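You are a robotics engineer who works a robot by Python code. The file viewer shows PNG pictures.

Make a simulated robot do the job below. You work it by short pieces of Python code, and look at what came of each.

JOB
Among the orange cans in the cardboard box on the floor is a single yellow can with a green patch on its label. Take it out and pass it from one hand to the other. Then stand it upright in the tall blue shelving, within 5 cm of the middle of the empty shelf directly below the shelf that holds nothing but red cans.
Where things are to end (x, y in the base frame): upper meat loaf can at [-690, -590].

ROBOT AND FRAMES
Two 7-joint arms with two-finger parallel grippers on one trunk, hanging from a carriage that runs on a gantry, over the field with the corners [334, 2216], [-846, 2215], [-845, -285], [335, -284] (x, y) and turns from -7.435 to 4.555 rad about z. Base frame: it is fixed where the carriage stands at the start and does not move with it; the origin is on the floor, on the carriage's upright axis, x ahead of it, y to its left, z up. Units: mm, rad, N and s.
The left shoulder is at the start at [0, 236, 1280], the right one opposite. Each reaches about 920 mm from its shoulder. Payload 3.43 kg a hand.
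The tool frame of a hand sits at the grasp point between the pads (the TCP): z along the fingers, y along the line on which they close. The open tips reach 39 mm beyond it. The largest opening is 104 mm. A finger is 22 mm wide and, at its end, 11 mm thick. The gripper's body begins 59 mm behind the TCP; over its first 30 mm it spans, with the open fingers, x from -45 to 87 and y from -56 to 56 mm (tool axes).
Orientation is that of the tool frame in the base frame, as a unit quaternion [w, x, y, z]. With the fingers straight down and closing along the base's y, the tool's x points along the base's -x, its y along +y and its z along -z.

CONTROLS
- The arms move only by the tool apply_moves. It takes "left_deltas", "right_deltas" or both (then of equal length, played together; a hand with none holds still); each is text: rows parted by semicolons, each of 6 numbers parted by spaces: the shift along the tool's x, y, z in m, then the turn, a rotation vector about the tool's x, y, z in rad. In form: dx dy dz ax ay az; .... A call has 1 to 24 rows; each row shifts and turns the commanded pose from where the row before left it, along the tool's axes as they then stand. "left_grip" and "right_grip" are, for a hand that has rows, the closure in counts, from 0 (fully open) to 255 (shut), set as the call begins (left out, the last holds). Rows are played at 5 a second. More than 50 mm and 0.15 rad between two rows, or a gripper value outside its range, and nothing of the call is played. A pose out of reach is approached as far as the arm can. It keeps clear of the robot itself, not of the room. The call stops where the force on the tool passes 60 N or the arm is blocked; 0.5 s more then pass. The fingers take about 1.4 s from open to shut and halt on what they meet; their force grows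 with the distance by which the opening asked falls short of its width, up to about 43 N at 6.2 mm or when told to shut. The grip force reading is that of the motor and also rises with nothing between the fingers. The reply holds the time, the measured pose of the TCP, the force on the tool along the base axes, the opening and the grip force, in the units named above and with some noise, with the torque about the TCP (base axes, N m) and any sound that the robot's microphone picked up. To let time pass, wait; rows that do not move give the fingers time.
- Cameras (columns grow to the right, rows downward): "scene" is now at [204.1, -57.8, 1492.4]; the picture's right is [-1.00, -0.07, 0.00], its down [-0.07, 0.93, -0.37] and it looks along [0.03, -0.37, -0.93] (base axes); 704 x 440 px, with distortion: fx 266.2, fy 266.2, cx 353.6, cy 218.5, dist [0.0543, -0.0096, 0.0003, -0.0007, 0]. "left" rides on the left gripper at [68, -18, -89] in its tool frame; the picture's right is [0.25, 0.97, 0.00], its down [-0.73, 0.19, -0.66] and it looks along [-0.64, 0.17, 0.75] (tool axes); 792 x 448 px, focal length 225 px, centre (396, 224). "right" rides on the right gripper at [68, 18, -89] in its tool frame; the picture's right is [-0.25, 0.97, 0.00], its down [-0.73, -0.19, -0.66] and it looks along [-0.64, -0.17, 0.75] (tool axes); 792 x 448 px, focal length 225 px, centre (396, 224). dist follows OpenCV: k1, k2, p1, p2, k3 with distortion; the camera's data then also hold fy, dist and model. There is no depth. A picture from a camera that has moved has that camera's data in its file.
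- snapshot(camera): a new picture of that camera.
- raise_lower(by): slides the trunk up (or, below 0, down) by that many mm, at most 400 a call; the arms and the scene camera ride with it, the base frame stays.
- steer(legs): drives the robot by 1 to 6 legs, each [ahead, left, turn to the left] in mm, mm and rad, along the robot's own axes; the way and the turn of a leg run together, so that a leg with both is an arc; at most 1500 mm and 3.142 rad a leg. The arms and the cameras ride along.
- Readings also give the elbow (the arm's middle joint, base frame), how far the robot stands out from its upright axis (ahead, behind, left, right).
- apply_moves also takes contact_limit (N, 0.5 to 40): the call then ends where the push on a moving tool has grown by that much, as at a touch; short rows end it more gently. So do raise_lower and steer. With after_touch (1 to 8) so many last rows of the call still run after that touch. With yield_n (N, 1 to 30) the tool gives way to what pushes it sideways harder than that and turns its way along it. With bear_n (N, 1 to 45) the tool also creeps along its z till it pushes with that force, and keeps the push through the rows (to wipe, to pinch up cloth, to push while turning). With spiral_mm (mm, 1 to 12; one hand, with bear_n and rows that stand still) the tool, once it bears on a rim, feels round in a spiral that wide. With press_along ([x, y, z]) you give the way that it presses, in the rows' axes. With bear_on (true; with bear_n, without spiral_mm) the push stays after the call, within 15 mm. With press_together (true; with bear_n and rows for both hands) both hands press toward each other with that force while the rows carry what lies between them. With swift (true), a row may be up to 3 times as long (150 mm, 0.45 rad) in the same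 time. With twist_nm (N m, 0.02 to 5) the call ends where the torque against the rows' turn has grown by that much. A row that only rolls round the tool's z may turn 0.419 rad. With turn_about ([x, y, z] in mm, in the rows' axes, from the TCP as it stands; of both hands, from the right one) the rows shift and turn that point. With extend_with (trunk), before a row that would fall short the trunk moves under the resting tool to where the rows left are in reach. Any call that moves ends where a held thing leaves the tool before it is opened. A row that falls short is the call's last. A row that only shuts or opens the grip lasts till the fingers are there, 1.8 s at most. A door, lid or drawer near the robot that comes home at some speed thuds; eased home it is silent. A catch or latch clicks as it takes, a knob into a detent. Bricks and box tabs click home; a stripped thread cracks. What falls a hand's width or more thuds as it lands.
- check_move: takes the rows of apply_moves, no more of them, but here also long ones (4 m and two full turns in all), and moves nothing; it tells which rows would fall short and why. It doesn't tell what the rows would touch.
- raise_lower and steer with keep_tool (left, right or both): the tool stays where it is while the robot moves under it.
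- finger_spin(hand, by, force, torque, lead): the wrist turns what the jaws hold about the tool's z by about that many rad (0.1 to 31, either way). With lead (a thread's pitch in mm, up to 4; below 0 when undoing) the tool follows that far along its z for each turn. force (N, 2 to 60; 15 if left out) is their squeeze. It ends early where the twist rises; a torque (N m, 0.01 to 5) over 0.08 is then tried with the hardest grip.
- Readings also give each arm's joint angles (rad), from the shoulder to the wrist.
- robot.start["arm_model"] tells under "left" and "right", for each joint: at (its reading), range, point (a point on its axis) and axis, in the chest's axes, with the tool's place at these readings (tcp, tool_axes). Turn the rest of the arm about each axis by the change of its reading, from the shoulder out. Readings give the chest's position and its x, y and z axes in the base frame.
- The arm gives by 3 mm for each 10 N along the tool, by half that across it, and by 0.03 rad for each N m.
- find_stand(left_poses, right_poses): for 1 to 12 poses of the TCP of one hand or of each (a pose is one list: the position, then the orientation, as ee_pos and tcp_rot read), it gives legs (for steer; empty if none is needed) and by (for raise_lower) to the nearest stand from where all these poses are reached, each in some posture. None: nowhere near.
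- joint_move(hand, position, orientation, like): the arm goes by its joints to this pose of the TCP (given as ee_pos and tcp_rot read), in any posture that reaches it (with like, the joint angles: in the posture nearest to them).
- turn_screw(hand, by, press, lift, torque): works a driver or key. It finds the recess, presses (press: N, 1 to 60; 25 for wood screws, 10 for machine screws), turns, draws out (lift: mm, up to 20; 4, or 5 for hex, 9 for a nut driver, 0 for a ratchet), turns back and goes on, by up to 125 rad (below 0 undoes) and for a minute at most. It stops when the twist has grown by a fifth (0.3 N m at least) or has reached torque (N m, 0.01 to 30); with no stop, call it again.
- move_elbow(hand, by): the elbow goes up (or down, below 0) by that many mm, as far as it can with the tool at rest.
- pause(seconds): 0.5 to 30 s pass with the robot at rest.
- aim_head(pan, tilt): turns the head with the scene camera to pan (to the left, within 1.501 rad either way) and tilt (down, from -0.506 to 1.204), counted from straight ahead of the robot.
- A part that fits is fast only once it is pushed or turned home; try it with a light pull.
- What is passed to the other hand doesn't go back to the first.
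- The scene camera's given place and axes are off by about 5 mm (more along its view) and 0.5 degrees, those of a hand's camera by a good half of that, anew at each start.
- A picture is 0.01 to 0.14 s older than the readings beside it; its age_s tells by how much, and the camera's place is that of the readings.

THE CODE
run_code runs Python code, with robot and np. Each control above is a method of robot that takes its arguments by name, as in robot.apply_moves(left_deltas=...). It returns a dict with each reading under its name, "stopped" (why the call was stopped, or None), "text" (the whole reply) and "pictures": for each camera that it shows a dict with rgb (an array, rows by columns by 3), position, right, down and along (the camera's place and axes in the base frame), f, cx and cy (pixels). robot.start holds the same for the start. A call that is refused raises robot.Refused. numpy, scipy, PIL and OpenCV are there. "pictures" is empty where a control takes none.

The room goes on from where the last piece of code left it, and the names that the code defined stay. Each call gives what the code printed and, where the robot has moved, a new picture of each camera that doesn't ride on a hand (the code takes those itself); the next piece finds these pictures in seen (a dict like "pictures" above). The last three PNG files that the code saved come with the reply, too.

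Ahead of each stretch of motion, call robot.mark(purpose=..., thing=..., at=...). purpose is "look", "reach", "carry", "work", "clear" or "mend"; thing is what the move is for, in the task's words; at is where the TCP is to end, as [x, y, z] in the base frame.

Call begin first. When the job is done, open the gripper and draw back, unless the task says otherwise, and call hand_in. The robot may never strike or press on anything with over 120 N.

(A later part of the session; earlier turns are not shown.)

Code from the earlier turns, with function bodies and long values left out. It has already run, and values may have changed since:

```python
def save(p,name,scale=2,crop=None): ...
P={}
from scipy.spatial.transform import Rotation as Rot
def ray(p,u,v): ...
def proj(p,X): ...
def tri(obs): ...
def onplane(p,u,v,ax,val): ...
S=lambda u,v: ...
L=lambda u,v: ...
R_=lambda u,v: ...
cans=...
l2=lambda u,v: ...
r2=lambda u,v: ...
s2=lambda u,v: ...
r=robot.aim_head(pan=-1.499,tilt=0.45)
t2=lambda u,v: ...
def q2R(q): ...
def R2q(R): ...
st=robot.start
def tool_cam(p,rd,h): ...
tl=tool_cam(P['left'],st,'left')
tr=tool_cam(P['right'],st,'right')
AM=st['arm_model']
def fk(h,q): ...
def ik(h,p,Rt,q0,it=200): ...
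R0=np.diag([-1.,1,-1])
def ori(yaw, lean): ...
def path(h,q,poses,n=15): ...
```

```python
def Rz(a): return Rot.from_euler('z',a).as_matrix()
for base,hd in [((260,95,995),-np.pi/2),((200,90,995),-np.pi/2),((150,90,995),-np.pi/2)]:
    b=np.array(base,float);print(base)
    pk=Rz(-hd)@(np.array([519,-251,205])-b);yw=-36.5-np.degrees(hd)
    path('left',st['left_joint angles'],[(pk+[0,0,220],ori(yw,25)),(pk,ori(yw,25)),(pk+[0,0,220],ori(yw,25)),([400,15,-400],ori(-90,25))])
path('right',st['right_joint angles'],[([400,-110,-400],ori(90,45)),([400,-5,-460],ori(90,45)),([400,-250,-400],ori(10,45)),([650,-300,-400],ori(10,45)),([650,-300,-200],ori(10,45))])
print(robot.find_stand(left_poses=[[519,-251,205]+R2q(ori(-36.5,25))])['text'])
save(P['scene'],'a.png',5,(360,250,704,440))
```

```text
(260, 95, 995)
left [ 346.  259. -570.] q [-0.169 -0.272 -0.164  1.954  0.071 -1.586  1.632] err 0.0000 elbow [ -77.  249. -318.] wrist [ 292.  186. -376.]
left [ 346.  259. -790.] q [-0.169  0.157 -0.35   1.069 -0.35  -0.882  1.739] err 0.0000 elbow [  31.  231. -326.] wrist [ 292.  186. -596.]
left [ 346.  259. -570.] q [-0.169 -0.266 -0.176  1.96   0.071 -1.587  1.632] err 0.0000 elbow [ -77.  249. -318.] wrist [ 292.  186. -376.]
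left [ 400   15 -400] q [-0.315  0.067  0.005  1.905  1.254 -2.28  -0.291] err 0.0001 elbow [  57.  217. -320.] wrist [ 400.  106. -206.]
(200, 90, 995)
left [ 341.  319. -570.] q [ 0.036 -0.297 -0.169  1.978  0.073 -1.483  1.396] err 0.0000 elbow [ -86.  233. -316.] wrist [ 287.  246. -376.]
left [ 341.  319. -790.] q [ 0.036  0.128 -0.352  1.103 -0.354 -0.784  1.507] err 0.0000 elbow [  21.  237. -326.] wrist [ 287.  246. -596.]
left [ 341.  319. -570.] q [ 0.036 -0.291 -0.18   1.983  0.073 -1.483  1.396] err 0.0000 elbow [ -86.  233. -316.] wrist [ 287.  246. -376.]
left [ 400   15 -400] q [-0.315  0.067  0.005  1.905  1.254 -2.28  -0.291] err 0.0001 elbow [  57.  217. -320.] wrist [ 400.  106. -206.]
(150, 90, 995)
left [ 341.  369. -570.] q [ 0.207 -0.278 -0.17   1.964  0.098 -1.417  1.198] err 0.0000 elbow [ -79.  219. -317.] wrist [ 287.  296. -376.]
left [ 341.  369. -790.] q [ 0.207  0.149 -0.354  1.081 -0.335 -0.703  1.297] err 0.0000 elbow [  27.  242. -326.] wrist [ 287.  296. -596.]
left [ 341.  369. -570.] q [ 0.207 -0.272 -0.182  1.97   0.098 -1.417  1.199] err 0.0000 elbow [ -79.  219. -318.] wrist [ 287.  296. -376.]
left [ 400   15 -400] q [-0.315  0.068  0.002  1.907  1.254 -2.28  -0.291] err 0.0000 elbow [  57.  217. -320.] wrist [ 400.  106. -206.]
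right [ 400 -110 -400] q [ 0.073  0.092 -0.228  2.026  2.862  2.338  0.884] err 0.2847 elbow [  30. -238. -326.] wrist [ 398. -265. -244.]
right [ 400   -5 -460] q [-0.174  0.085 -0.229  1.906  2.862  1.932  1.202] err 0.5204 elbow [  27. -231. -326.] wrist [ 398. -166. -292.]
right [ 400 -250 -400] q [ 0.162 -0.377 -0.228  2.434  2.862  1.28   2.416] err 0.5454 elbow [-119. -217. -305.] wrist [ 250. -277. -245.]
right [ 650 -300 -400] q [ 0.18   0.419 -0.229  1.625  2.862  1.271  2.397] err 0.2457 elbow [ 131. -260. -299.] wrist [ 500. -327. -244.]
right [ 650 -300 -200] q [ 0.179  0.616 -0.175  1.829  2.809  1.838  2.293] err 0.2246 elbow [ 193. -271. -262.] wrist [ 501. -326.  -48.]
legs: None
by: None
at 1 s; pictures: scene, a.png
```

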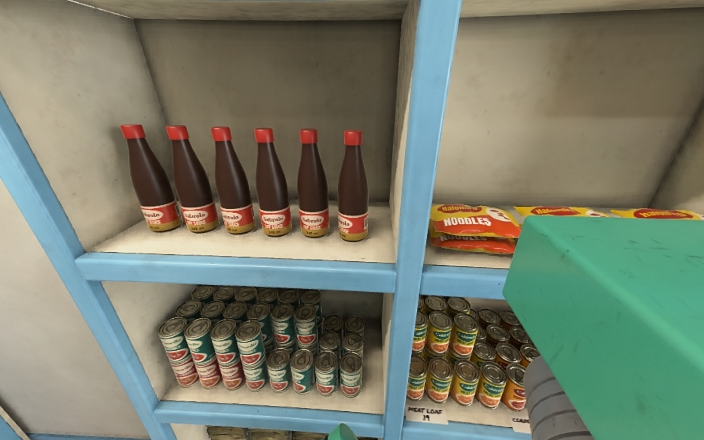

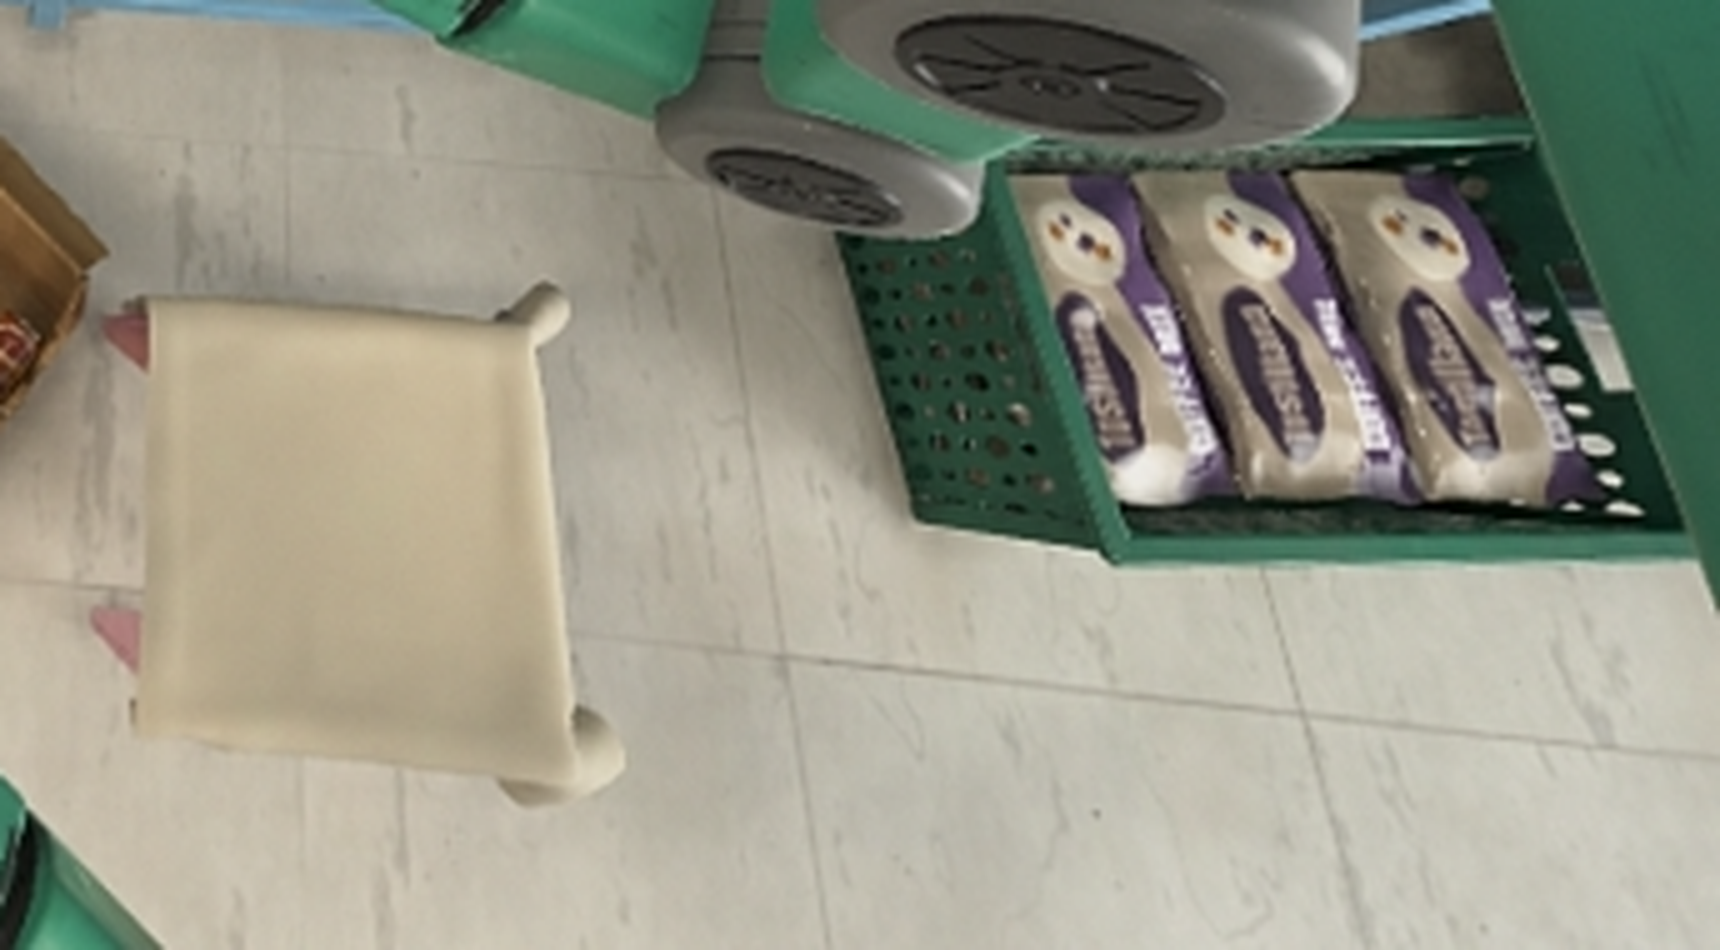

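```python
last=r
def pose(h,rd=None):
    rd=rd or last
    return np.array(rd[h+'_ee_pos'],float),q2R(rd[h+'_tcp_rot'])
def rows_from(p0,Ra,poses):
    out=[]
    for p,R in poses:
        out.append(np.r_[Ra.T@(np.array(p)-p0)/1000,Rot.from_matrix(Ra.T@R).as_rotvec()]);p0,Ra=np.array(p,float),R
    return np.array(out)
def txt(rows): return '; '.join(' '.join('%.5f'%v for v in r_) for r_ in rows)
ch=np.array([0,0,1280.])
for pk in ([346,259,-790],[346,259,-770]):
    pk=np.array(pk)+ch
    print(robot.check_move(left_deltas=txt(rows_from(*pose('left'),[(pk+[0,0,220],ori(53.5,25)),(pk,ori(53.5,25))])))['text'])
for z in (205,260,320):
  for yw,ln in ((-36.5,25),(-36.5,0),(-70,25)):
    for h in ('left','right'):
        print(z,yw,ln,h,robot.find_stand(**{h+'_poses':[[519,-251,z]+[float(v) for v in R2q(ori(yw,ln))]]})['text'].replace('\n',' | '))
```

```text
every row is in reach
every row is in reach
205 -36.5 25 left legs: None | by: None
205 -36.5 25 right legs: None | by: None
205 -36.5 0 left legs: [[225.0, -150.0, 0.0], [0.0, 0.0, -1.571]] | by: -200.0
205 -36.5 0 right legs: [[332.1, -75.0, 0.0], [0.0, 0.0, 0.524]] | by: -200.0
205 -70 25 left legs: None | by: None
205 -70 25 right legs: None | by: None
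260 -36.5 25 left legs: [[150.0, -150.0, 0.0], [0.0, 0.0, -1.047]] | by: -200.0
260 -36.5 25 right legs: [[332.0, 0.0, 0.0]] | by: -200.0
260 -36.5 0 left legs: [[225.0, -150.0, 0.0], [0.0, 0.0, -1.571]] | by: -200.0
260 -36.5 0 right legs: [[332.0, 0.0, 0.0], [0.0, 0.0, 0.262]] | by: -200.0
260 -70 25 left legs: [[225.0, -150.0, 0.0], [0.0, 0.0, -1.047]] | by: -200.0
260 -70 25 right legs: [[332.0, 75.0, 0.0]] | by: -200.0
320 -36.5 25 left legs: [[225.0, -150.0, 0.0], [0.0, 0.0, -1.047]] | by: -200.0
320 -36.5 25 right legs: [[332.0, 0.0, 0.0]] | by: -200.0
320 -36.5 0 left legs: [[225.0, -150.0, 0.0], [0.0, 0.0, -1.571]] | by: -200.0
320 -36.5 0 right legs: [[332.0, 0.0, 0.0]] | by: -200.0
320 -70 25 left legs: [[225.0, -150.0, 0.0], [0.0, 0.0, -1.047]] | by: -200.0
320 -70 25 right legs: [[332.0, 75.0, 0.0], [0.0, 0.0, 0.262]] | by: -200.0
at 1 s; pictures: scene
```

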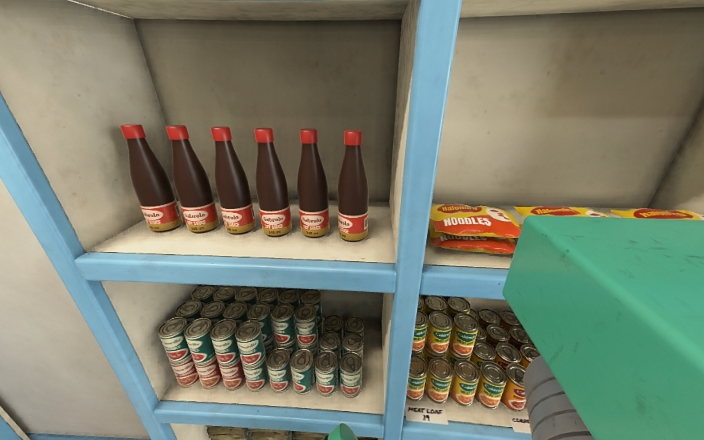

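```python
robot.mark(purpose="reach",thing="yellow can with a green patch",at=[184,-306,792])
last=robot.steer(legs=[[106,258,-1.5708]])
print(last['text'])
if not last['stopped']:
    robot.mark(purpose="look",thing="empty shelf below the red cans",at=[float(v) for v in last['left_ee_pos']])
    last=robot.aim_head(pan=-0.85,tilt=0.45)
    P['s2']=robot.snapshot(camera='scene')['pictures']['scene']
    print({k:v for k,v in P['s2'].items() if k!='rgb'})
    save(P['s2'],'s2.png',2)
```

```text
clock: 5.7
left_ee_pos: [196.5, -293.1, 791.9]
left_tcp_rot: [0.0, 0.7, 0.714, -0.001]
left_wrist_force: [0.5, -0.2, 0.3]
left_moment: [-0.02, 0.01, -0.04]
left_finger_gap: 104.1
left_finger_force: 0.1
left_joint angles: [-0.613, 0.271, -0.068, 1.555, 0.77, -2.19, 1.384]
left_elbow: [408.7, 21.0, 970.9]
right_ee_pos: [-80.1, -141.6, 795.9]
right_tcp_rot: [0.0, 0.7, 0.714, 0.0]
right_wrist_force: [-0.1, 0.0, 0.5]
right_moment: [0.02, 0.02, 0.01]
right_finger_gap: 104.1
right_finger_force: 0.1
right_joint angles: [0.335, -0.588, 0.182, 2.152, 2.384, 2.169, 2.049]
right_elbow: [38.6, 216.1, 982.0]
trunk travel left (down, up): [-293.0, 347.0]
robot x, y, heading: [235.4, 109.5, -1.551]
stands out: [455.0, 183.0, 335.0, 387.0]
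chest position: [235.1, 107.8, 1280.5]
chest axes: [[0.0191, -0.9998, 0.0], [0.9998, 0.0191, 0.0001], [-0.0001, 0.0, 1.0]]
head pan, tilt: [-1.499, 0.45]
cut short: leg 1
{'position': array([ 168.8, -156. , 1551.8]), 'right': array([-0.675,  0.738,  0.   ]), 'down': array([ 0.322,  0.294, -0.9  ]), 'along': array([-0.664, -0.608, -0.436]), 'f': 266.2, 'cx': 353.6, 'cy': 218.5, 'fy': 266.2, 'dist': array([ 0.054, -0.01 ,  0.   , -0.001,  0.   ]), 'model': 'radial', 'age_s': 0.025}
at 7 s; pictures: scene, s2.png
```

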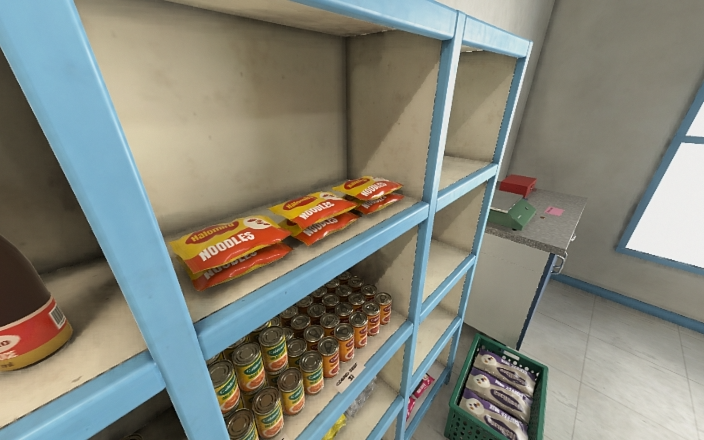

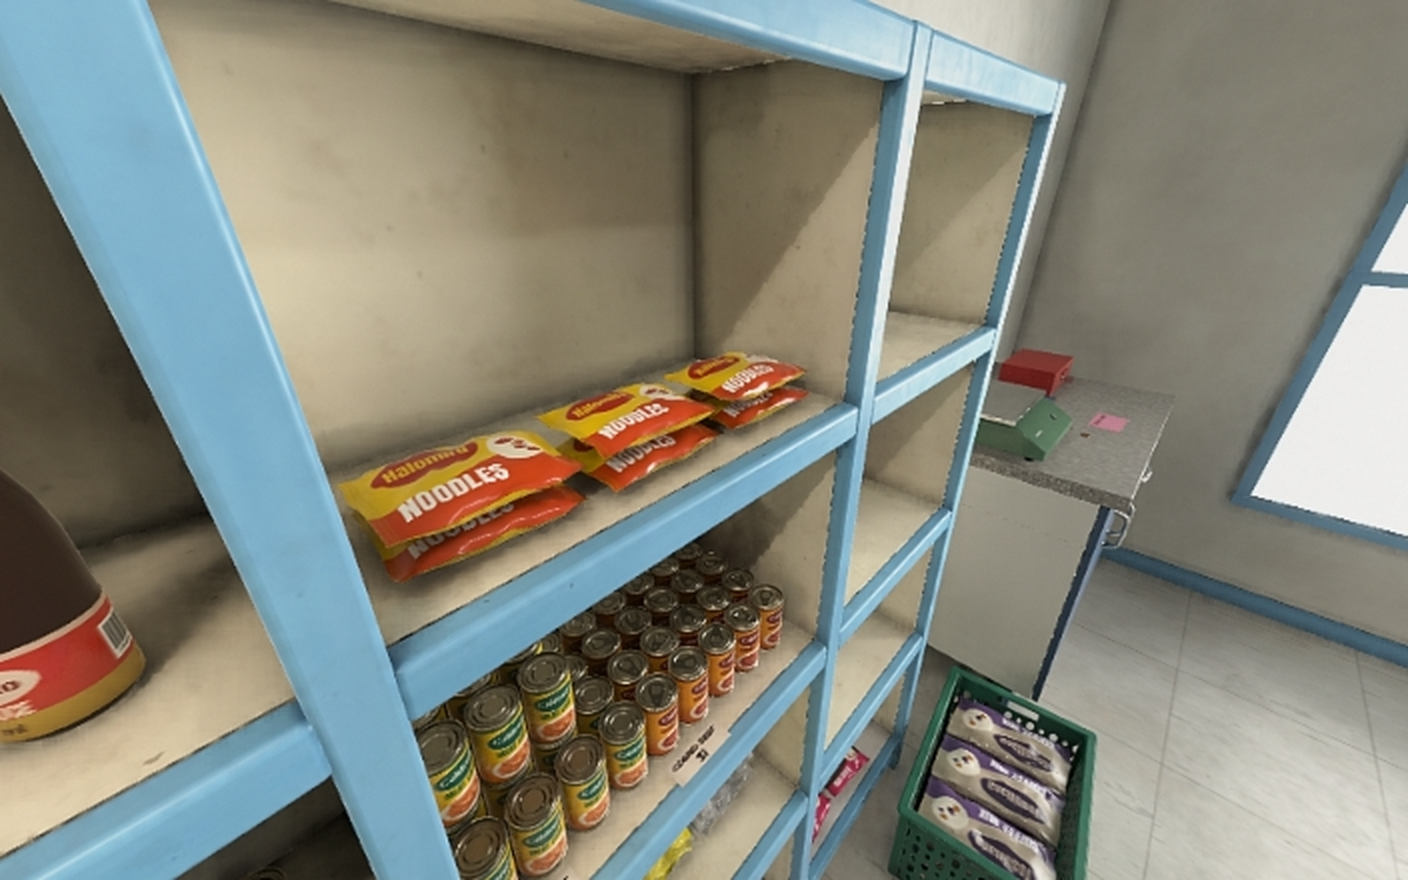

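```python
def snap(c,key,scale=2):
    P[key]=robot.snapshot(camera=c)['pictures'][c];P[key]['rd']=last
    save(P[key],key+'.png',scale);return P[key]
snap('left','l1');snap('right','r1')
print(last['text'])
```

```text
clock: 7.1
left_ee_pos: [196.4, -293.2, 792.0]
left_tcp_rot: [0.0, 0.7, 0.714, -0.001]
left_wrist_force: [-0.2, -0.7, 0.3]
left_moment: [0.01, 0.0, 0.0]
left_finger_gap: 104.1
left_finger_force: 0.1
left_joint angles: [-0.613, 0.271, -0.068, 1.555, 0.77, -2.189, 1.382]
left_elbow: [408.7, 21.0, 970.9]
right_ee_pos: [-80.2, -141.6, 795.9]
right_tcp_rot: [0.0, 0.7, 0.714, 0.0]
right_wrist_force: [0.1, 0.4, -0.3]
right_moment: [-0.01, 0.0, 0.02]
right_finger_gap: 104.1
right_finger_force: 0.0
right_joint angles: [0.335, -0.588, 0.182, 2.15, 2.384, 2.169, 2.049]
right_elbow: [38.6, 216.1, 982.0]
trunk travel left (down, up): [-293.0, 347.0]
robot x, y, heading: [235.5, 109.5, -1.551]
stands out: [455.0, 183.0, 335.0, 387.0]
chest position: [235.1, 107.7, 1280.5]
chest axes: [[0.019, -0.9998, 0.0], [0.9998, 0.019, 0.0], [0.0, 0.0, 1.0]]
head pan, tilt: [-0.848, 0.45]
at 7 s; pictures: l1.png, r1.png
```

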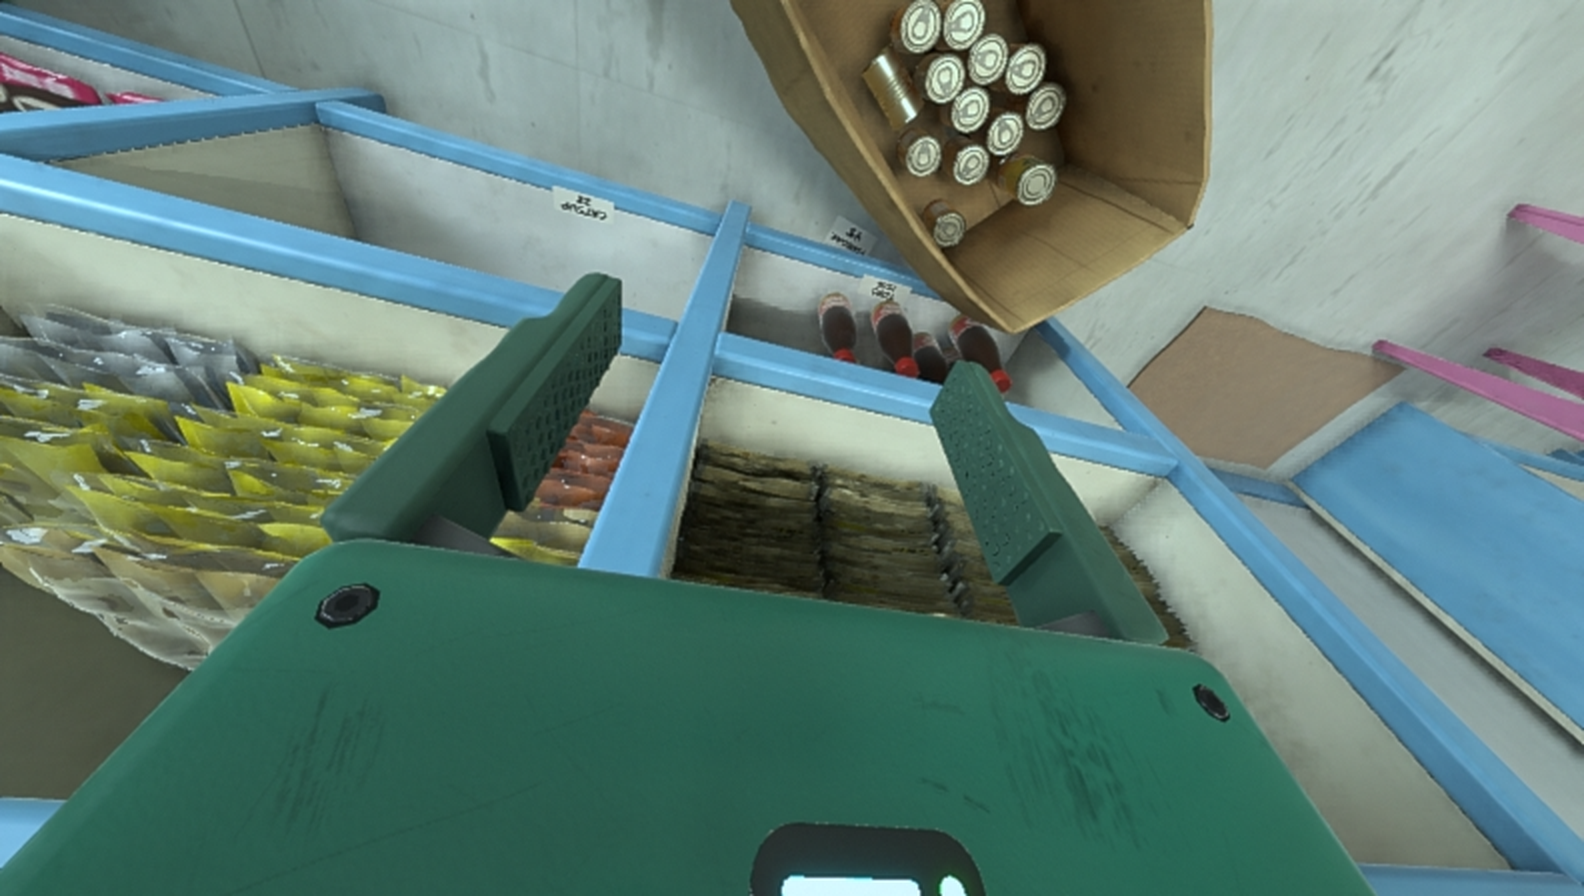

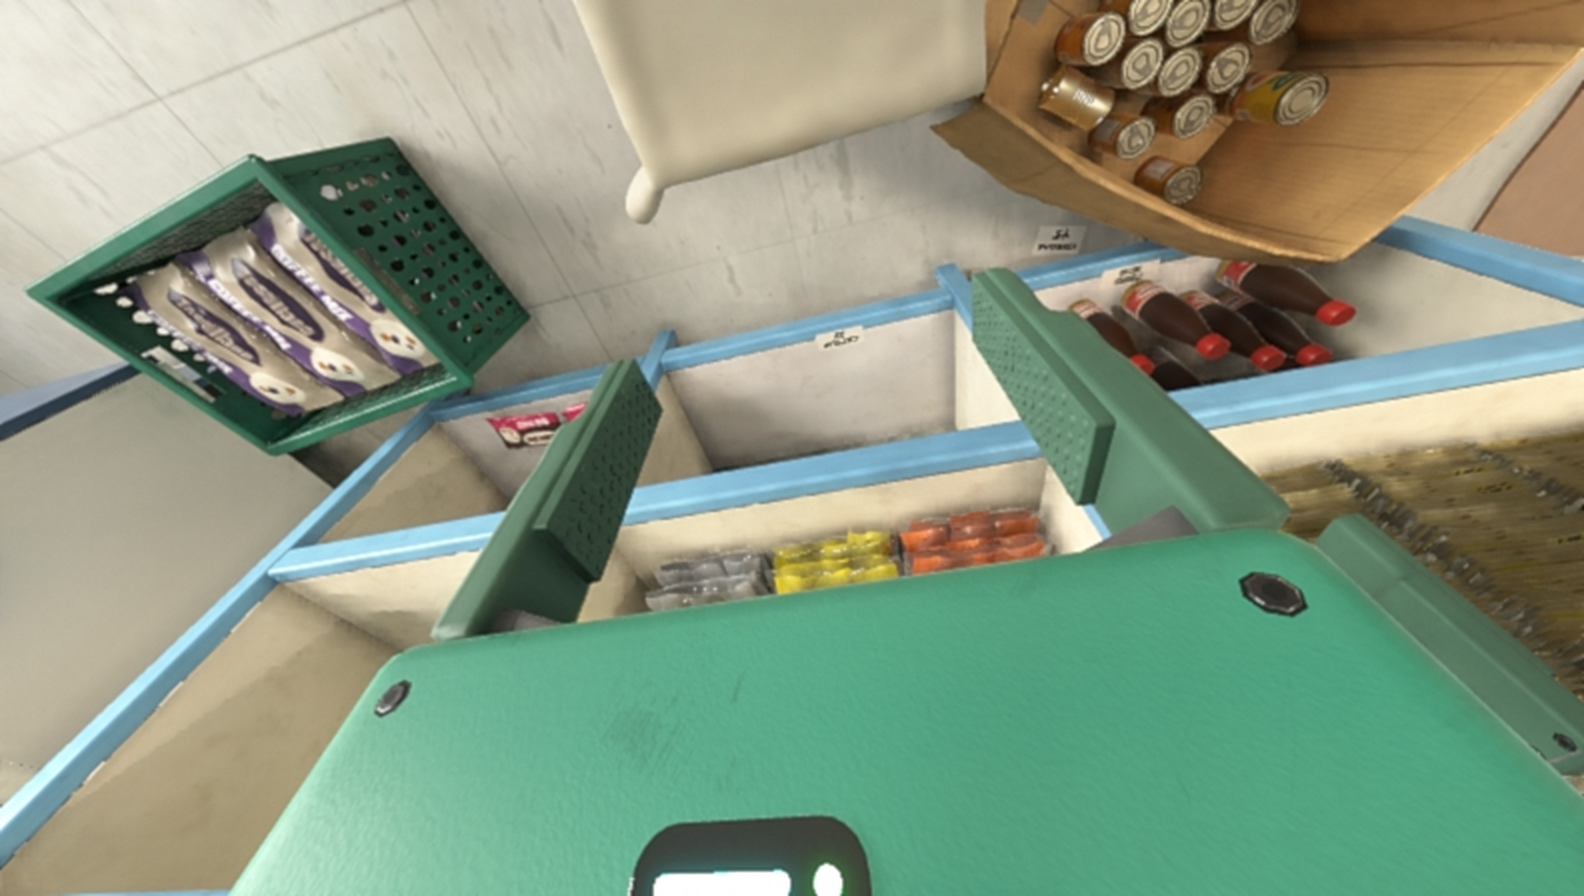

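```python
V=lambda k,u,v,s=2,o=(0,0):(P[k],o[0]+u/s,o[1]+v/s)
print('stool corner',tri([V('r1',662,188),V('scene',535,335,5,(360,250))]))
print('stool corner2',tri([V('r1',984,94),V('scene',148,300,5,(360,250))]))
print('yellow',tri(cans['yellow']+[V('l1',1036,184),V('r1',1301,99)]))
print('n1',tri(cans['n1']+[V('l1',1005,134),V('r1',1228,68)]))
print('A',tri([S(325,55),l2(441,197),r2(784,396),V('l1',1012,331),V('r1',1340,259)]))
print('B',tri([S(45,345),r2(905,430),V('l1',1191,227)]))
print('crate top',tri([V('r1',255,157),V('scene',1115,560,5,(360,250))]))
print('shelf2 L',tri([s2(481,428),r2(790,560),V('l1',1176,460)]))
save(P['r1'],'a.png',10,(570,10,690,90))
```

```text
stool corner (array([-150.487, -111.761,  587.774]), array([0.84, 0.84]))
stool corner2 (array([  74.372, -125.504,  446.524]), array([4.476, 4.476]))
yellow (array([ 532.366, -260.159,  188.683]), array([0.856, 2.442, 2.901, 3.991, 0.866]))
n1 (array([ 493.729, -221.798,  104.812]), array([2.147, 2.725, 1.298, 3.58 , 0.428]))
A (array([ 543.737, -413.105,  318.797]), array([0.807, 0.469, 6.532, 5.23 , 0.974]))
B (array([ 668.255, -241.21 ,  312.536]), array([0.884, 1.415, 1.463]))
crate top (array([-751.345,   -3.968,  208.695]), array([3.47, 3.47]))
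shelf2 L (array([ 676.475, -434.281,  518.969]), array([0.696, 6.031, 5.383]))
at 7 s; pictures: a.png
```

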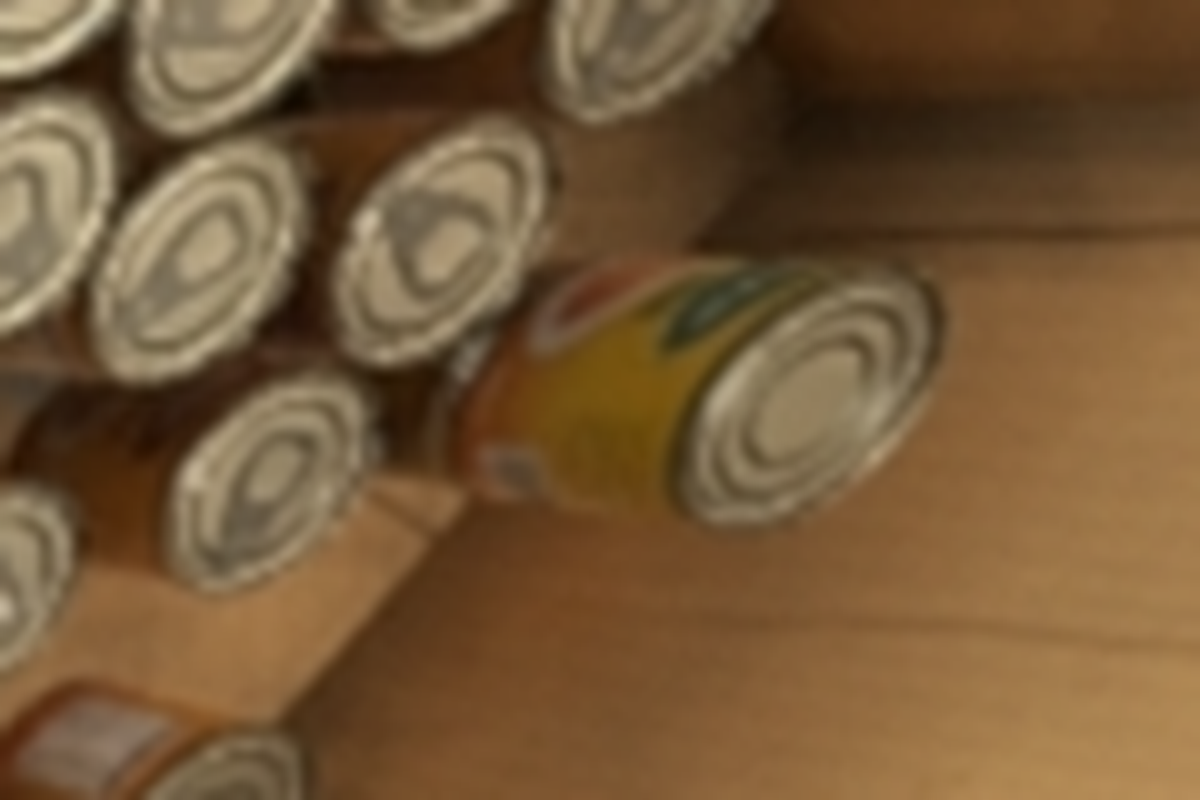

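```python
robot.mark(purpose="look",thing="cardboard box and stool",at=[float(v) for v in last['left_ee_pos']])
last=robot.aim_head(pan=0.0,tilt=1.2)
snap('scene','s3')
print({k:v for k,v in P['s3'].items() if k not in('rgb','rd')})
```

```text
{'position': array([ 240.1, -149.1, 1492. ]), 'right': array([-1.  , -0.02,  0.  ]), 'down': array([-0.019,  0.931, -0.364]), 'along': array([ 0.007, -0.363, -0.932]), 'f': 266.2, 'cx': 353.6, 'cy': 218.5, 'fy': 266.2, 'dist': array([ 0.054, -0.01 ,  0.   , -0.001,  0.   ]), 'model': 'radial', 'age_s': 0.022}
at 9 s; pictures: scene, s3.png
```

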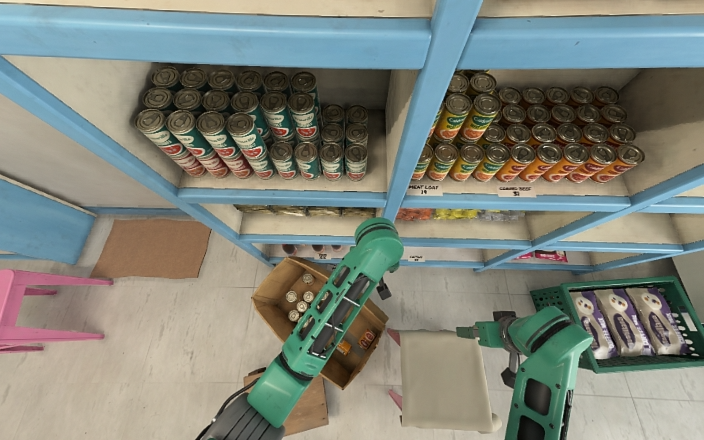

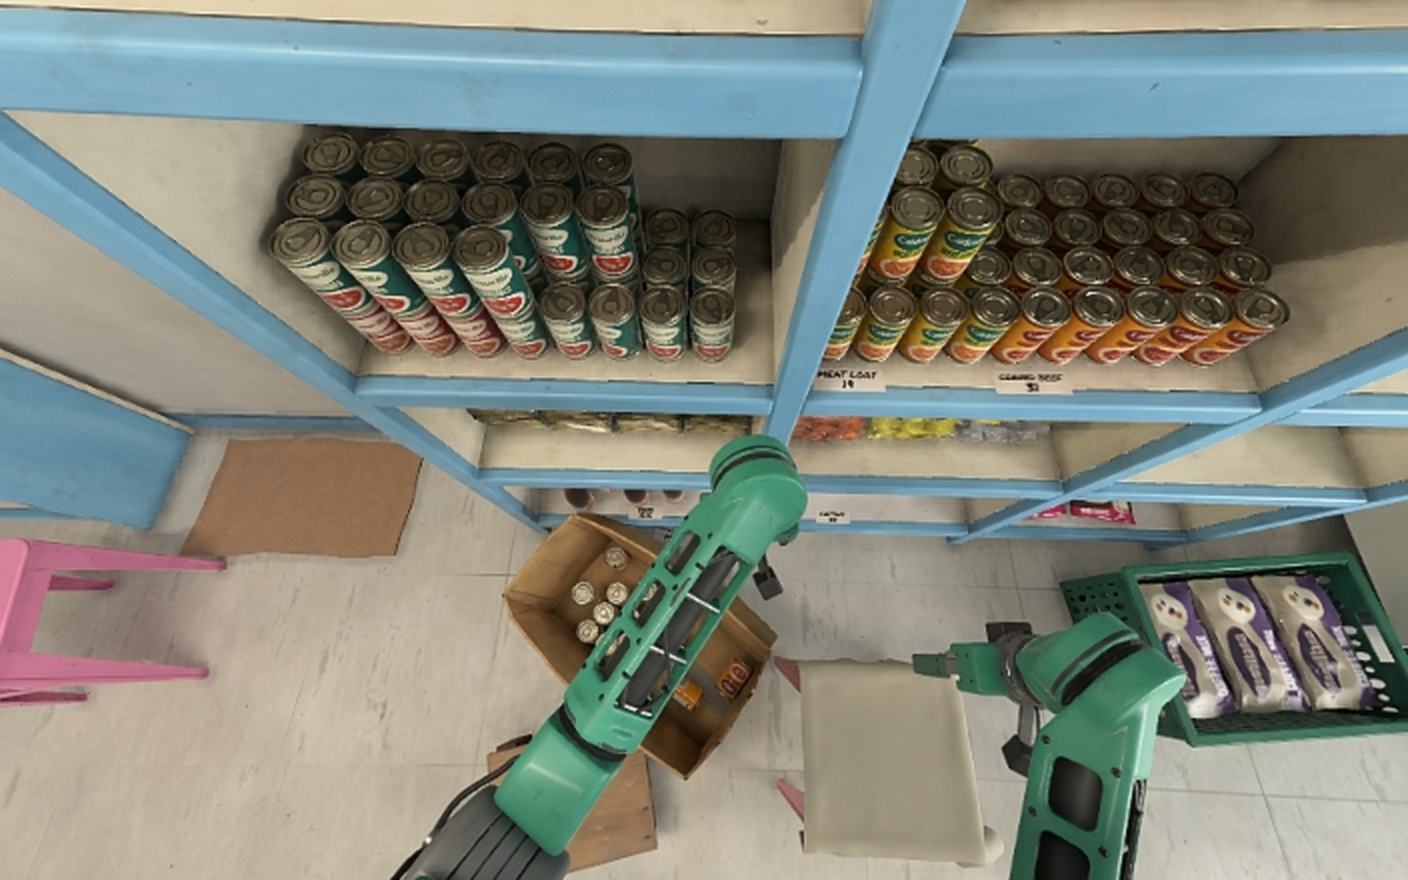

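```python
print(tri([V('s3',803,662),s2(780,620)]),tri([V('s3',805,850),s2(778,792)]),tri([V('s3',985,865),s2(949,813)]))
print(tri([V('s3',803,662),s2(780,620),V('r1',984,94)]))
for z in (550,590):
    print([onplane(*V('s3',u,v),2,z).round() for u,v in ((803,662),(805,850),(985,865),(957,680))])
print('bay3 shelf2', [onplane(*V('s3',u,v),2,520).round() for u,v in ((1092,490),(1368,497))])
print('bay3 shelf2 r1', onplane(*V('r1',272,572),2,520), tri([V('r1',272,572),V('s3',1368,497),V('s2',924,638)]))
print('s3 right',tri([V('s3',1262,404),V('s2',826,648)]))
for nm,(u,v) in dict(s4far=(995,333),s4near=(874,398),s4lownear=(872,422),s3far=(950,512),s3near=(841,626),s3low=(840,645),s2far=(924,638),top=(1063,84)).items():
    print(nm,onplane(*V('s2',u,v),1,-435))
save(P['s3'],'a.png',8,(440,290,610,420))
from scipy.optimize import least_squares
def ik2(h,p,Rt,q0,w=0.01,marg=0.03):
    rg=np.array(AM[h]['range']);lo,hi=rg[:,0]+marg,rg[:,1]-marg
    q0=np.clip(np.array(q0,float),lo+1e-6,hi-1e-6)
    def f(q):
        t,R,_,_=fk(h,q)
        return np.r_[(p-t)/100,3*Rot.from_matrix(Rt@R.T).as_rotvec(),w*(q-q0)]
    s=least_squares(f,q0,bounds=(lo,hi))
    return s.x,np.linalg.norm(s.fun[:6])/3
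ik=ik2
for ps in ([400,-200,-280],[380,-250,-300],[400,-150,-330]):
  for o in ((0,0),(45,0),(60,10),(90,0),(0,40),(20,30)):
    print(o,end=' ');path('right',last['right_joint angles'],[(ps,ori(*o))],n=4)
```

```text
(array([  65.593, -125.113,  411.291]), array([4.016, 4.016])) (array([ 71.152, 150.258, 410.923]), array([2.604, 2.604])) (array([-193.158,  144.549,  464.185]), array([1.18, 1.18]))
(array([  71.621, -125.812,  454.285]), array([3.218, 5.863, 3.149]))
[array([  85., -130.,  550.]), array([ 95., 112., 550.]), array([-156.,  120.,  550.]), array([-157., -111.,  550.])]
[array([  91., -131.,  590.]), array([101., 101., 590.]), array([-139.,  109.,  590.]), array([-140., -113.,  590.])]
bay3 shelf2 [array([-464., -438.,  520.]), array([-933., -438.,  520.])]
bay3 shelf2 r1 [-910.144 -436.354  520.   ] (array([-926.593, -435.3  ,  517.966]), array([8.234, 6.009, 7.975]))
s3 right (array([-374.985, -419.078,  927.431]), array([2.421, 2.421]))
s4far [-948.127 -435.    1281.812]
s4near [-459.422 -435.    1293.006]
s4lownear [-464.277 -435.    1257.01 ]
s3far [-934.647 -435.     881.871]
s3near [-457.586 -435.     896.864]
s3low [-463.654 -435.     850.591]
s2far [-957.618 -435.     487.87 ]
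top [-970.591 -435.    1674.131]
(0, 0) right [ 400 -200 -280] q [-0.089 -0.637  1.496  1.194  1.873  2.832  1.962] err 0.0000 elbow [  50. -231. -207.] wrist [ 400. -200.  -66.]
(45, 0) right [ 400 -200 -280] q [-0.089 -0.637  1.496  1.194  1.873  2.832  1.177] err 0.0000 elbow [  51. -231. -207.] wrist [ 400. -200.  -66.]
(60, 10) right [ 400 -200 -280] q [-0.01  -0.541  1.202  1.488  2.042  2.832  0.921] err 0.0000 elbow [  46. -236. -243.] wrist [ 381. -232.  -69.]
(90, 0) right [ 400 -200 -280] q [-0.09  -0.637  1.496  1.194  1.873  2.832  0.392] err 0.0000 elbow [  51. -231. -207.] wrist [ 400. -200.  -66.]
(0, 40) right [ 400 -200 -280] q [-0.136 -0.438  0.268  2.386  2.471  1.843  2.668] err 0.0000 elbow [ -58. -244. -312.] wrist [ 262. -200. -116.]
(20, 30) right [ 400 -200 -280] q [ 0.003 -0.339  0.379  2.245  2.52   2.236  2.073] err 0.0000 elbow [ -10. -236. -313.] wrist [ 299. -237.  -94.]
(0, 0) right [ 380 -250 -300] q [ 0.037 -0.682  1.366  1.369  1.873  2.832  1.836] err 0.0000 elbow [  29. -237. -227.] wrist [ 380. -250.  -86.]
(45, 0) right [ 380 -250 -300] q [ 0.037 -0.682  1.366  1.369  1.873  2.832  1.05 ] err 0.0000 elbow [  29. -237. -227.] wrist [ 380. -250.  -86.]
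(60, 10) right [ 380 -250 -300] q [ 0.127 -0.58   1.106  1.602  2.055  2.832  0.789] err 0.0000 elbow [  25. -239. -256.] wrist [ 361. -282.  -89.]
(90, 0) right [ 380 -250 -300] q [ 0.037 -0.695  1.386  1.355  1.896  2.808  0.288] err 0.0000 elbow [  28. -237. -225.] wrist [ 380. -250.  -86.]
(0, 40) right [ 380 -250 -300] q [ 0.058 -0.536  0.226  2.443  2.651  1.725  2.563] err 0.0000 elbow [ -96. -230. -304.] wrist [ 242. -250. -136.]
(20, 30) right [ 380 -250 -300] q [ 0.18  -0.414  0.344  2.29   2.636  2.181  1.956] err 0.0000 elbow [ -38. -229. -312.] wrist [ 279. -287. -114.]
(0, 0) right [ 400 -150 -330] q [-0.211 -0.423  1.044  1.433  1.873  2.832  2.084] err 0.0000 elbow [  57. -224. -257.] wrist [ 400. -150. -116.]
(45, 0) right [ 400 -150 -330] q [-0.211 -0.423  1.044  1.433  1.873  2.832  1.299] err 0.0000 elbow [  57. -224. -257.] wrist [ 400. -150. -116.]
(60, 10) right [ 400 -150 -330] q [-0.14  -0.313  0.707  1.741  2.12   2.729  1.134] err 0.0000 elbow [  47. -229. -289.] wrist [ 381. -182. -119.]
(90, 0) right [ 400 -150 -330] q [-0.212 -0.448  1.088  1.402  1.912  2.79   0.553] err 0.0000 elbow [  55. -224. -253.] wrist [ 400. -150. -116.]
(0, 40) right [ 400 -150 -330] q [-0.317 -0.448  0.2    2.314  2.431  1.674  2.917] err 0.0000 elbow [ -70. -259. -312.] wrist [ 262. -150. -166.]
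(20, 30) right [ 400 -150 -330] q [-0.163 -0.364  0.276  2.227  2.58   1.986  2.33 ] err 0.0000 elbow [ -34. -241. -315.] wrist [ 299. -187. -144.]
at 9 s; pictures: a.png
```

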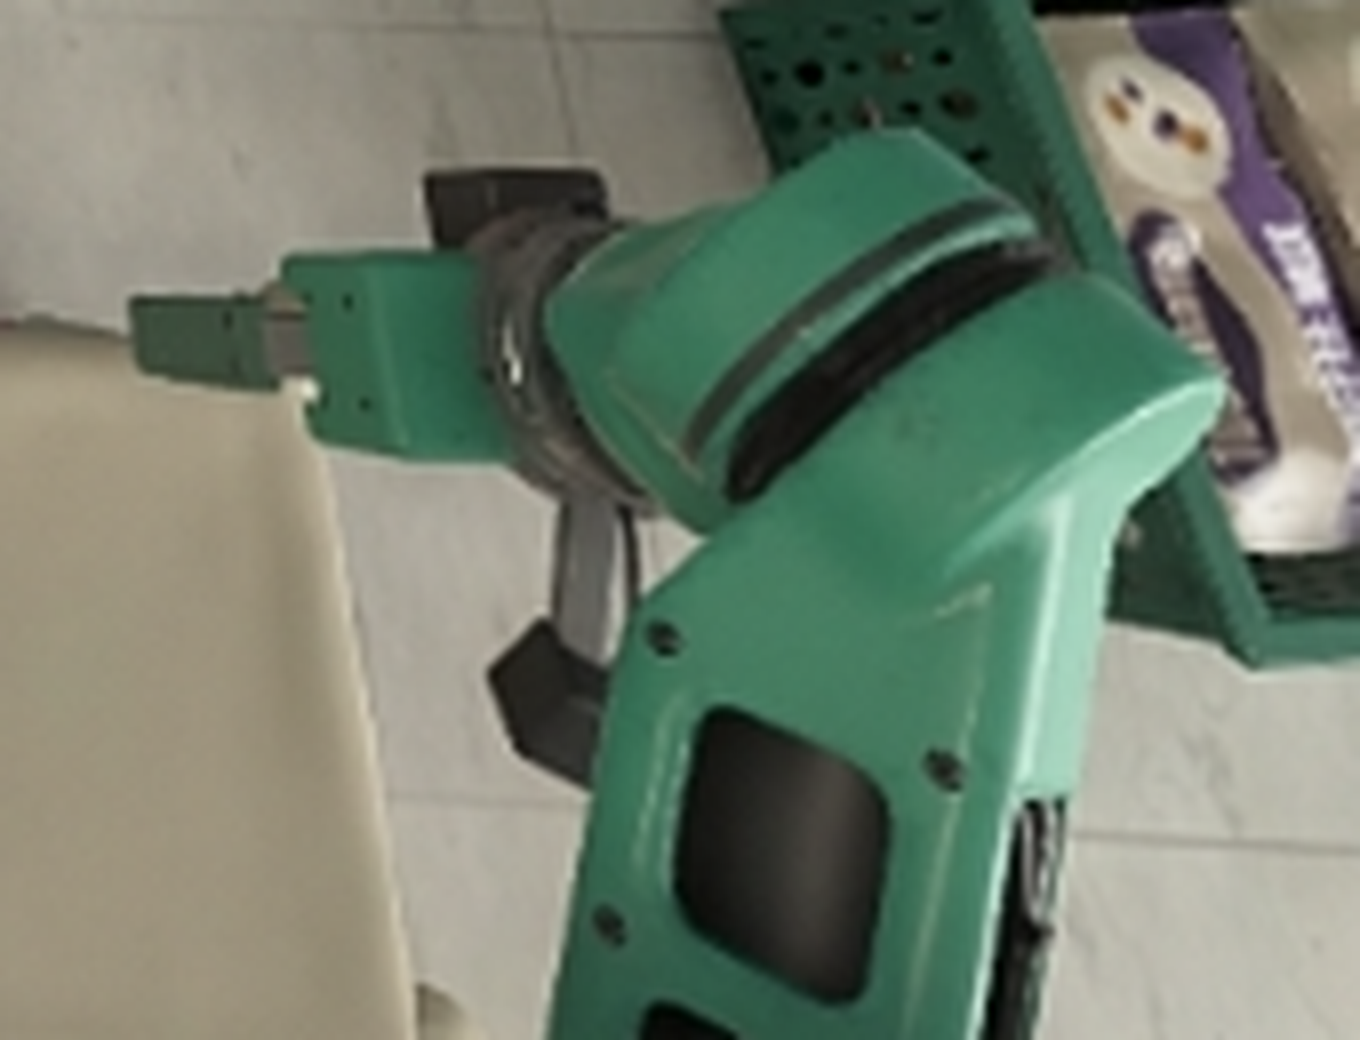

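```python
def chest(rd=None):
    rd=rd or last
    return np.array(rd['chest position'],float),Rot.from_matrix(np.array(rd['chest axes']).T).as_matrix()
def c2b(p,R):
    c,Rc=chest();return c+Rc@np.array(p,float),Rc@R
def chk(h,poses):
    return robot.check_move(**{h+'_deltas':txt(rows_from(*pose(h),poses))})['text']
for z in (-435,-330):
  for o in ((0,45),(-5,45),(-10,45),(0,40),(-5,40),(-10,40)):
    ps=[([400,-150,-350],ori(45,10)),([430,-236,z+25],ori(*o)),([640,-236,z+25],ori(*o)),([640,-236,z],ori(*o))]
    q,e=ik2('right',np.array(ps[-1][0]),ps[-1][1],[0,.3,-.2,1.6,2.7,1.2,2.8])
    print(z,o,q,round(e,3),chk('right',[c2b(*a) for a in ps]))
```

```text
-435 (0, 45) [-0.002  0.343 -0.225  1.619  2.832  1.117  2.844] 0.004 every row is in reach
-435 (-5, 45) [-0.026  0.345 -0.223  1.615  2.741  1.121  2.972] 0.002 every row is in reach
-435 (-10, 45) [-0.016  0.357 -0.228  1.627  2.715  1.179  2.972] 0.074 right hand would fall short: row 2, 3, 4 (row 2: joint 7 at its end (1 is at the shoulder); short by 4.0 mm and 0.052 rad; another posture of the arm reaches the last pose; with extend_with the robot looks for a place from which the rows are in reach)
-435 (0, 40) [ 0.     0.368 -0.182  1.569  2.798  1.243  2.797] 0.0 every row is in reach
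-435 (-5, 40) [-0.024  0.37  -0.182  1.566  2.714  1.248  2.921] 0.0 every row is in reach
-435 (-10, 40) [-0.029  0.402 -0.228  1.591  2.662  1.288  2.972] 0.04 right hand would fall short: row 4 (row 4: joint 7 at its end (1 is at the shoulder); short by 15.0 mm and 0.0 rad; another posture of the arm reaches the last pose; with extend_with the robot looks for a place from which the rows are in reach)
-330 (0, 45) [ 0.     0.34  -0.092  1.749  2.73   1.436  2.73 ] 0.0 every row is in reach
-330 (-5, 45) [-0.027  0.342 -0.093  1.747  2.642  1.44   2.839] 0.0 every row is in reach
-330 (-10, 45) [-0.053  0.349 -0.094  1.739  2.552  1.454  2.944] 0.0 every row is in reach
-330 (0, 40) [ 0.     0.388 -0.082  1.706  2.68   1.566  2.68 ] 0.0 every row is in reach
-330 (-5, 40) [-0.024  0.39  -0.083  1.704  2.605  1.569  2.782] 0.0 every row is in reach
-330 (-10, 40) [-0.047  0.396 -0.084  1.697  2.528  1.581  2.881] 0.0 every row is in reach
at 9 s; pictures: scene
```

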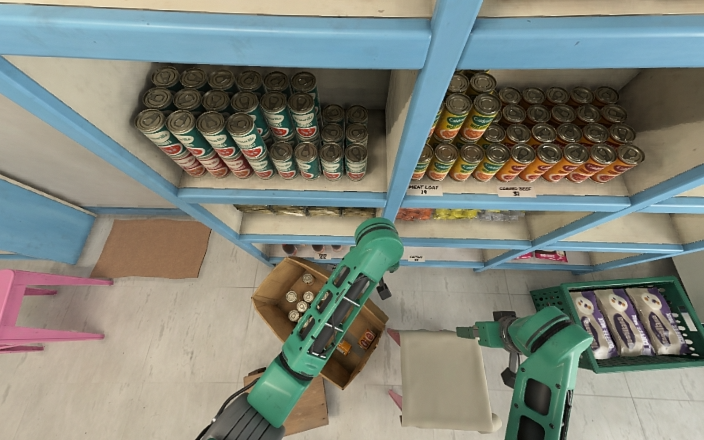

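```python
THG,THR=28,43
def hand_poses(pc,Rc,thg=THG,thr=THR):
    # pc: can bottom centre, Rc: can frame (x toward receiver, z up)
    Rg=ori(0,thg);Rr=ori(180,thr)
    pg=np.array([0,0,68.])-Rg[:,2]*32
    pr=np.array([0,0,30.])-Rr[:,2]*15
    return (pc+Rc@pg,Rc@Rg),(pc+Rc@pr,Rc@Rr)
qL0=np.array([-0.07,-0.27,-0.17,1.96,0.07,-1.55,1.5]);qR0=np.array([0,-0.3,0.6,1.8,2.2,2.5,2.0]);qR1=np.array([0,-.3,0.1,2.3,2.7,1.5,2.75])
rgL=np.array(AM['left']['range']);rgR=np.array(AM['right']['range'])
def f(x):
    qL,qR,pc,w=x[:7],x[7:14],x[14:17]*100,x[17:20]
    Rc=Rot.from_rotvec(w).as_matrix()@Rz(-np.pi/2)
    (pg,Rg),(pr,Rr)=hand_poses(pc,Rc)
    a,Ra,_,_=fk('left',qL);b,Rb,_,_=fk('right',qR)
    return np.r_[(a-pg)/3,(b-pr)/3,50*Rot.from_matrix(Ra@Rg.T).as_rotvec(),50*Rot.from_matrix(Rb@Rr.T).as_rotvec(),qL-qL0,0.5*(qR-qR0),qR-qR1,(pc-[400,-30,-450])/80,WT*(Rc[:,2]-[0,0,1])]
for WT in (0.3,1,2):
    x0=np.r_[[-.3,0,0,1.9,1.3,-2.2,-.3],[-.3,0,0,1.9,2.6,2.2,1.],[4,0,-4.5],[0,0,0]]
    s=least_squares(f,x0,bounds=(np.r_[rgL[:,0]+.2,rgR[:,0]+.15,[-10]*6],np.r_[rgL[:,1]-.2,rgR[:,1]-.15,[10]*6]))
    x=s.x;Rc=Rot.from_rotvec(x[17:]).as_matrix()@Rz(-np.pi/2)
    (pg,Rg),(pr,Rr)=hand_poses(x[14:17]*100,Rc)
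    print(WT,'qL',x[:7],'qR',x[7:14],'pc',x[14:17]*100,'w',x[17:],'\n can up',Rc[:,2],'zg',Rg[:,2],'zr',Rr[:,2],'xr',Rr[:,0])
    print(' wrists',fk('left',x[:7])[2][5],fk('right',x[7:14])[2][5])
```

```text
0.3 qL [-0.169 -0.028 -0.033  2.072  1.627 -2.192 -0.62 ] qR [-0.383 -0.231  0.154  2.101  2.712  2.02   1.501] pc [ 376.36   -37.232 -425.304] w [-0.359 -0.148 -0.221] 
 can up [-0.104  0.363  0.926] zg [-0.021 -0.749 -0.662] zr [ 0.24   0.357 -0.903] xr [-0.105 -0.915 -0.39 ]
 wrists [ 374.313  171.885 -198.907] [ 318.13  -107.963 -190.224]
1 qL [-0.171 -0.022 -0.03   2.066  1.635 -2.208 -0.586] qR [-0.373 -0.216  0.151  2.093  2.712  2.055  1.477] pc [ 375.497  -37.05  -424.968] w [-0.355 -0.128 -0.209] 
 can up [-0.088  0.357  0.93 ] zg [-0.028 -0.745 -0.666] zr [ 0.218  0.364 -0.906] xr [-0.105 -0.914 -0.392]
 wrists [ 376.309  170.83  -197.429] [ 322.839 -109.545 -189.11 ]
2 qL [-0.183 -0.024 -0.02   2.074  1.614 -2.209 -0.473] qR [-0.335 -0.161  0.141  2.057  2.712  2.187  1.341] pc [ 373.528  -37.086 -422.978] w [-0.337 -0.075 -0.128] 
 can up [-0.052  0.334  0.941] zg [-0.018 -0.734 -0.679] zr [ 0.132  0.394 -0.91 ] xr [-0.065 -0.912 -0.405]
 wrists [ 374.309  166.451 -191.551] [ 341.65  -117.121 -185.827]
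at 9 s; pictures: none, as the robot has not moved
```

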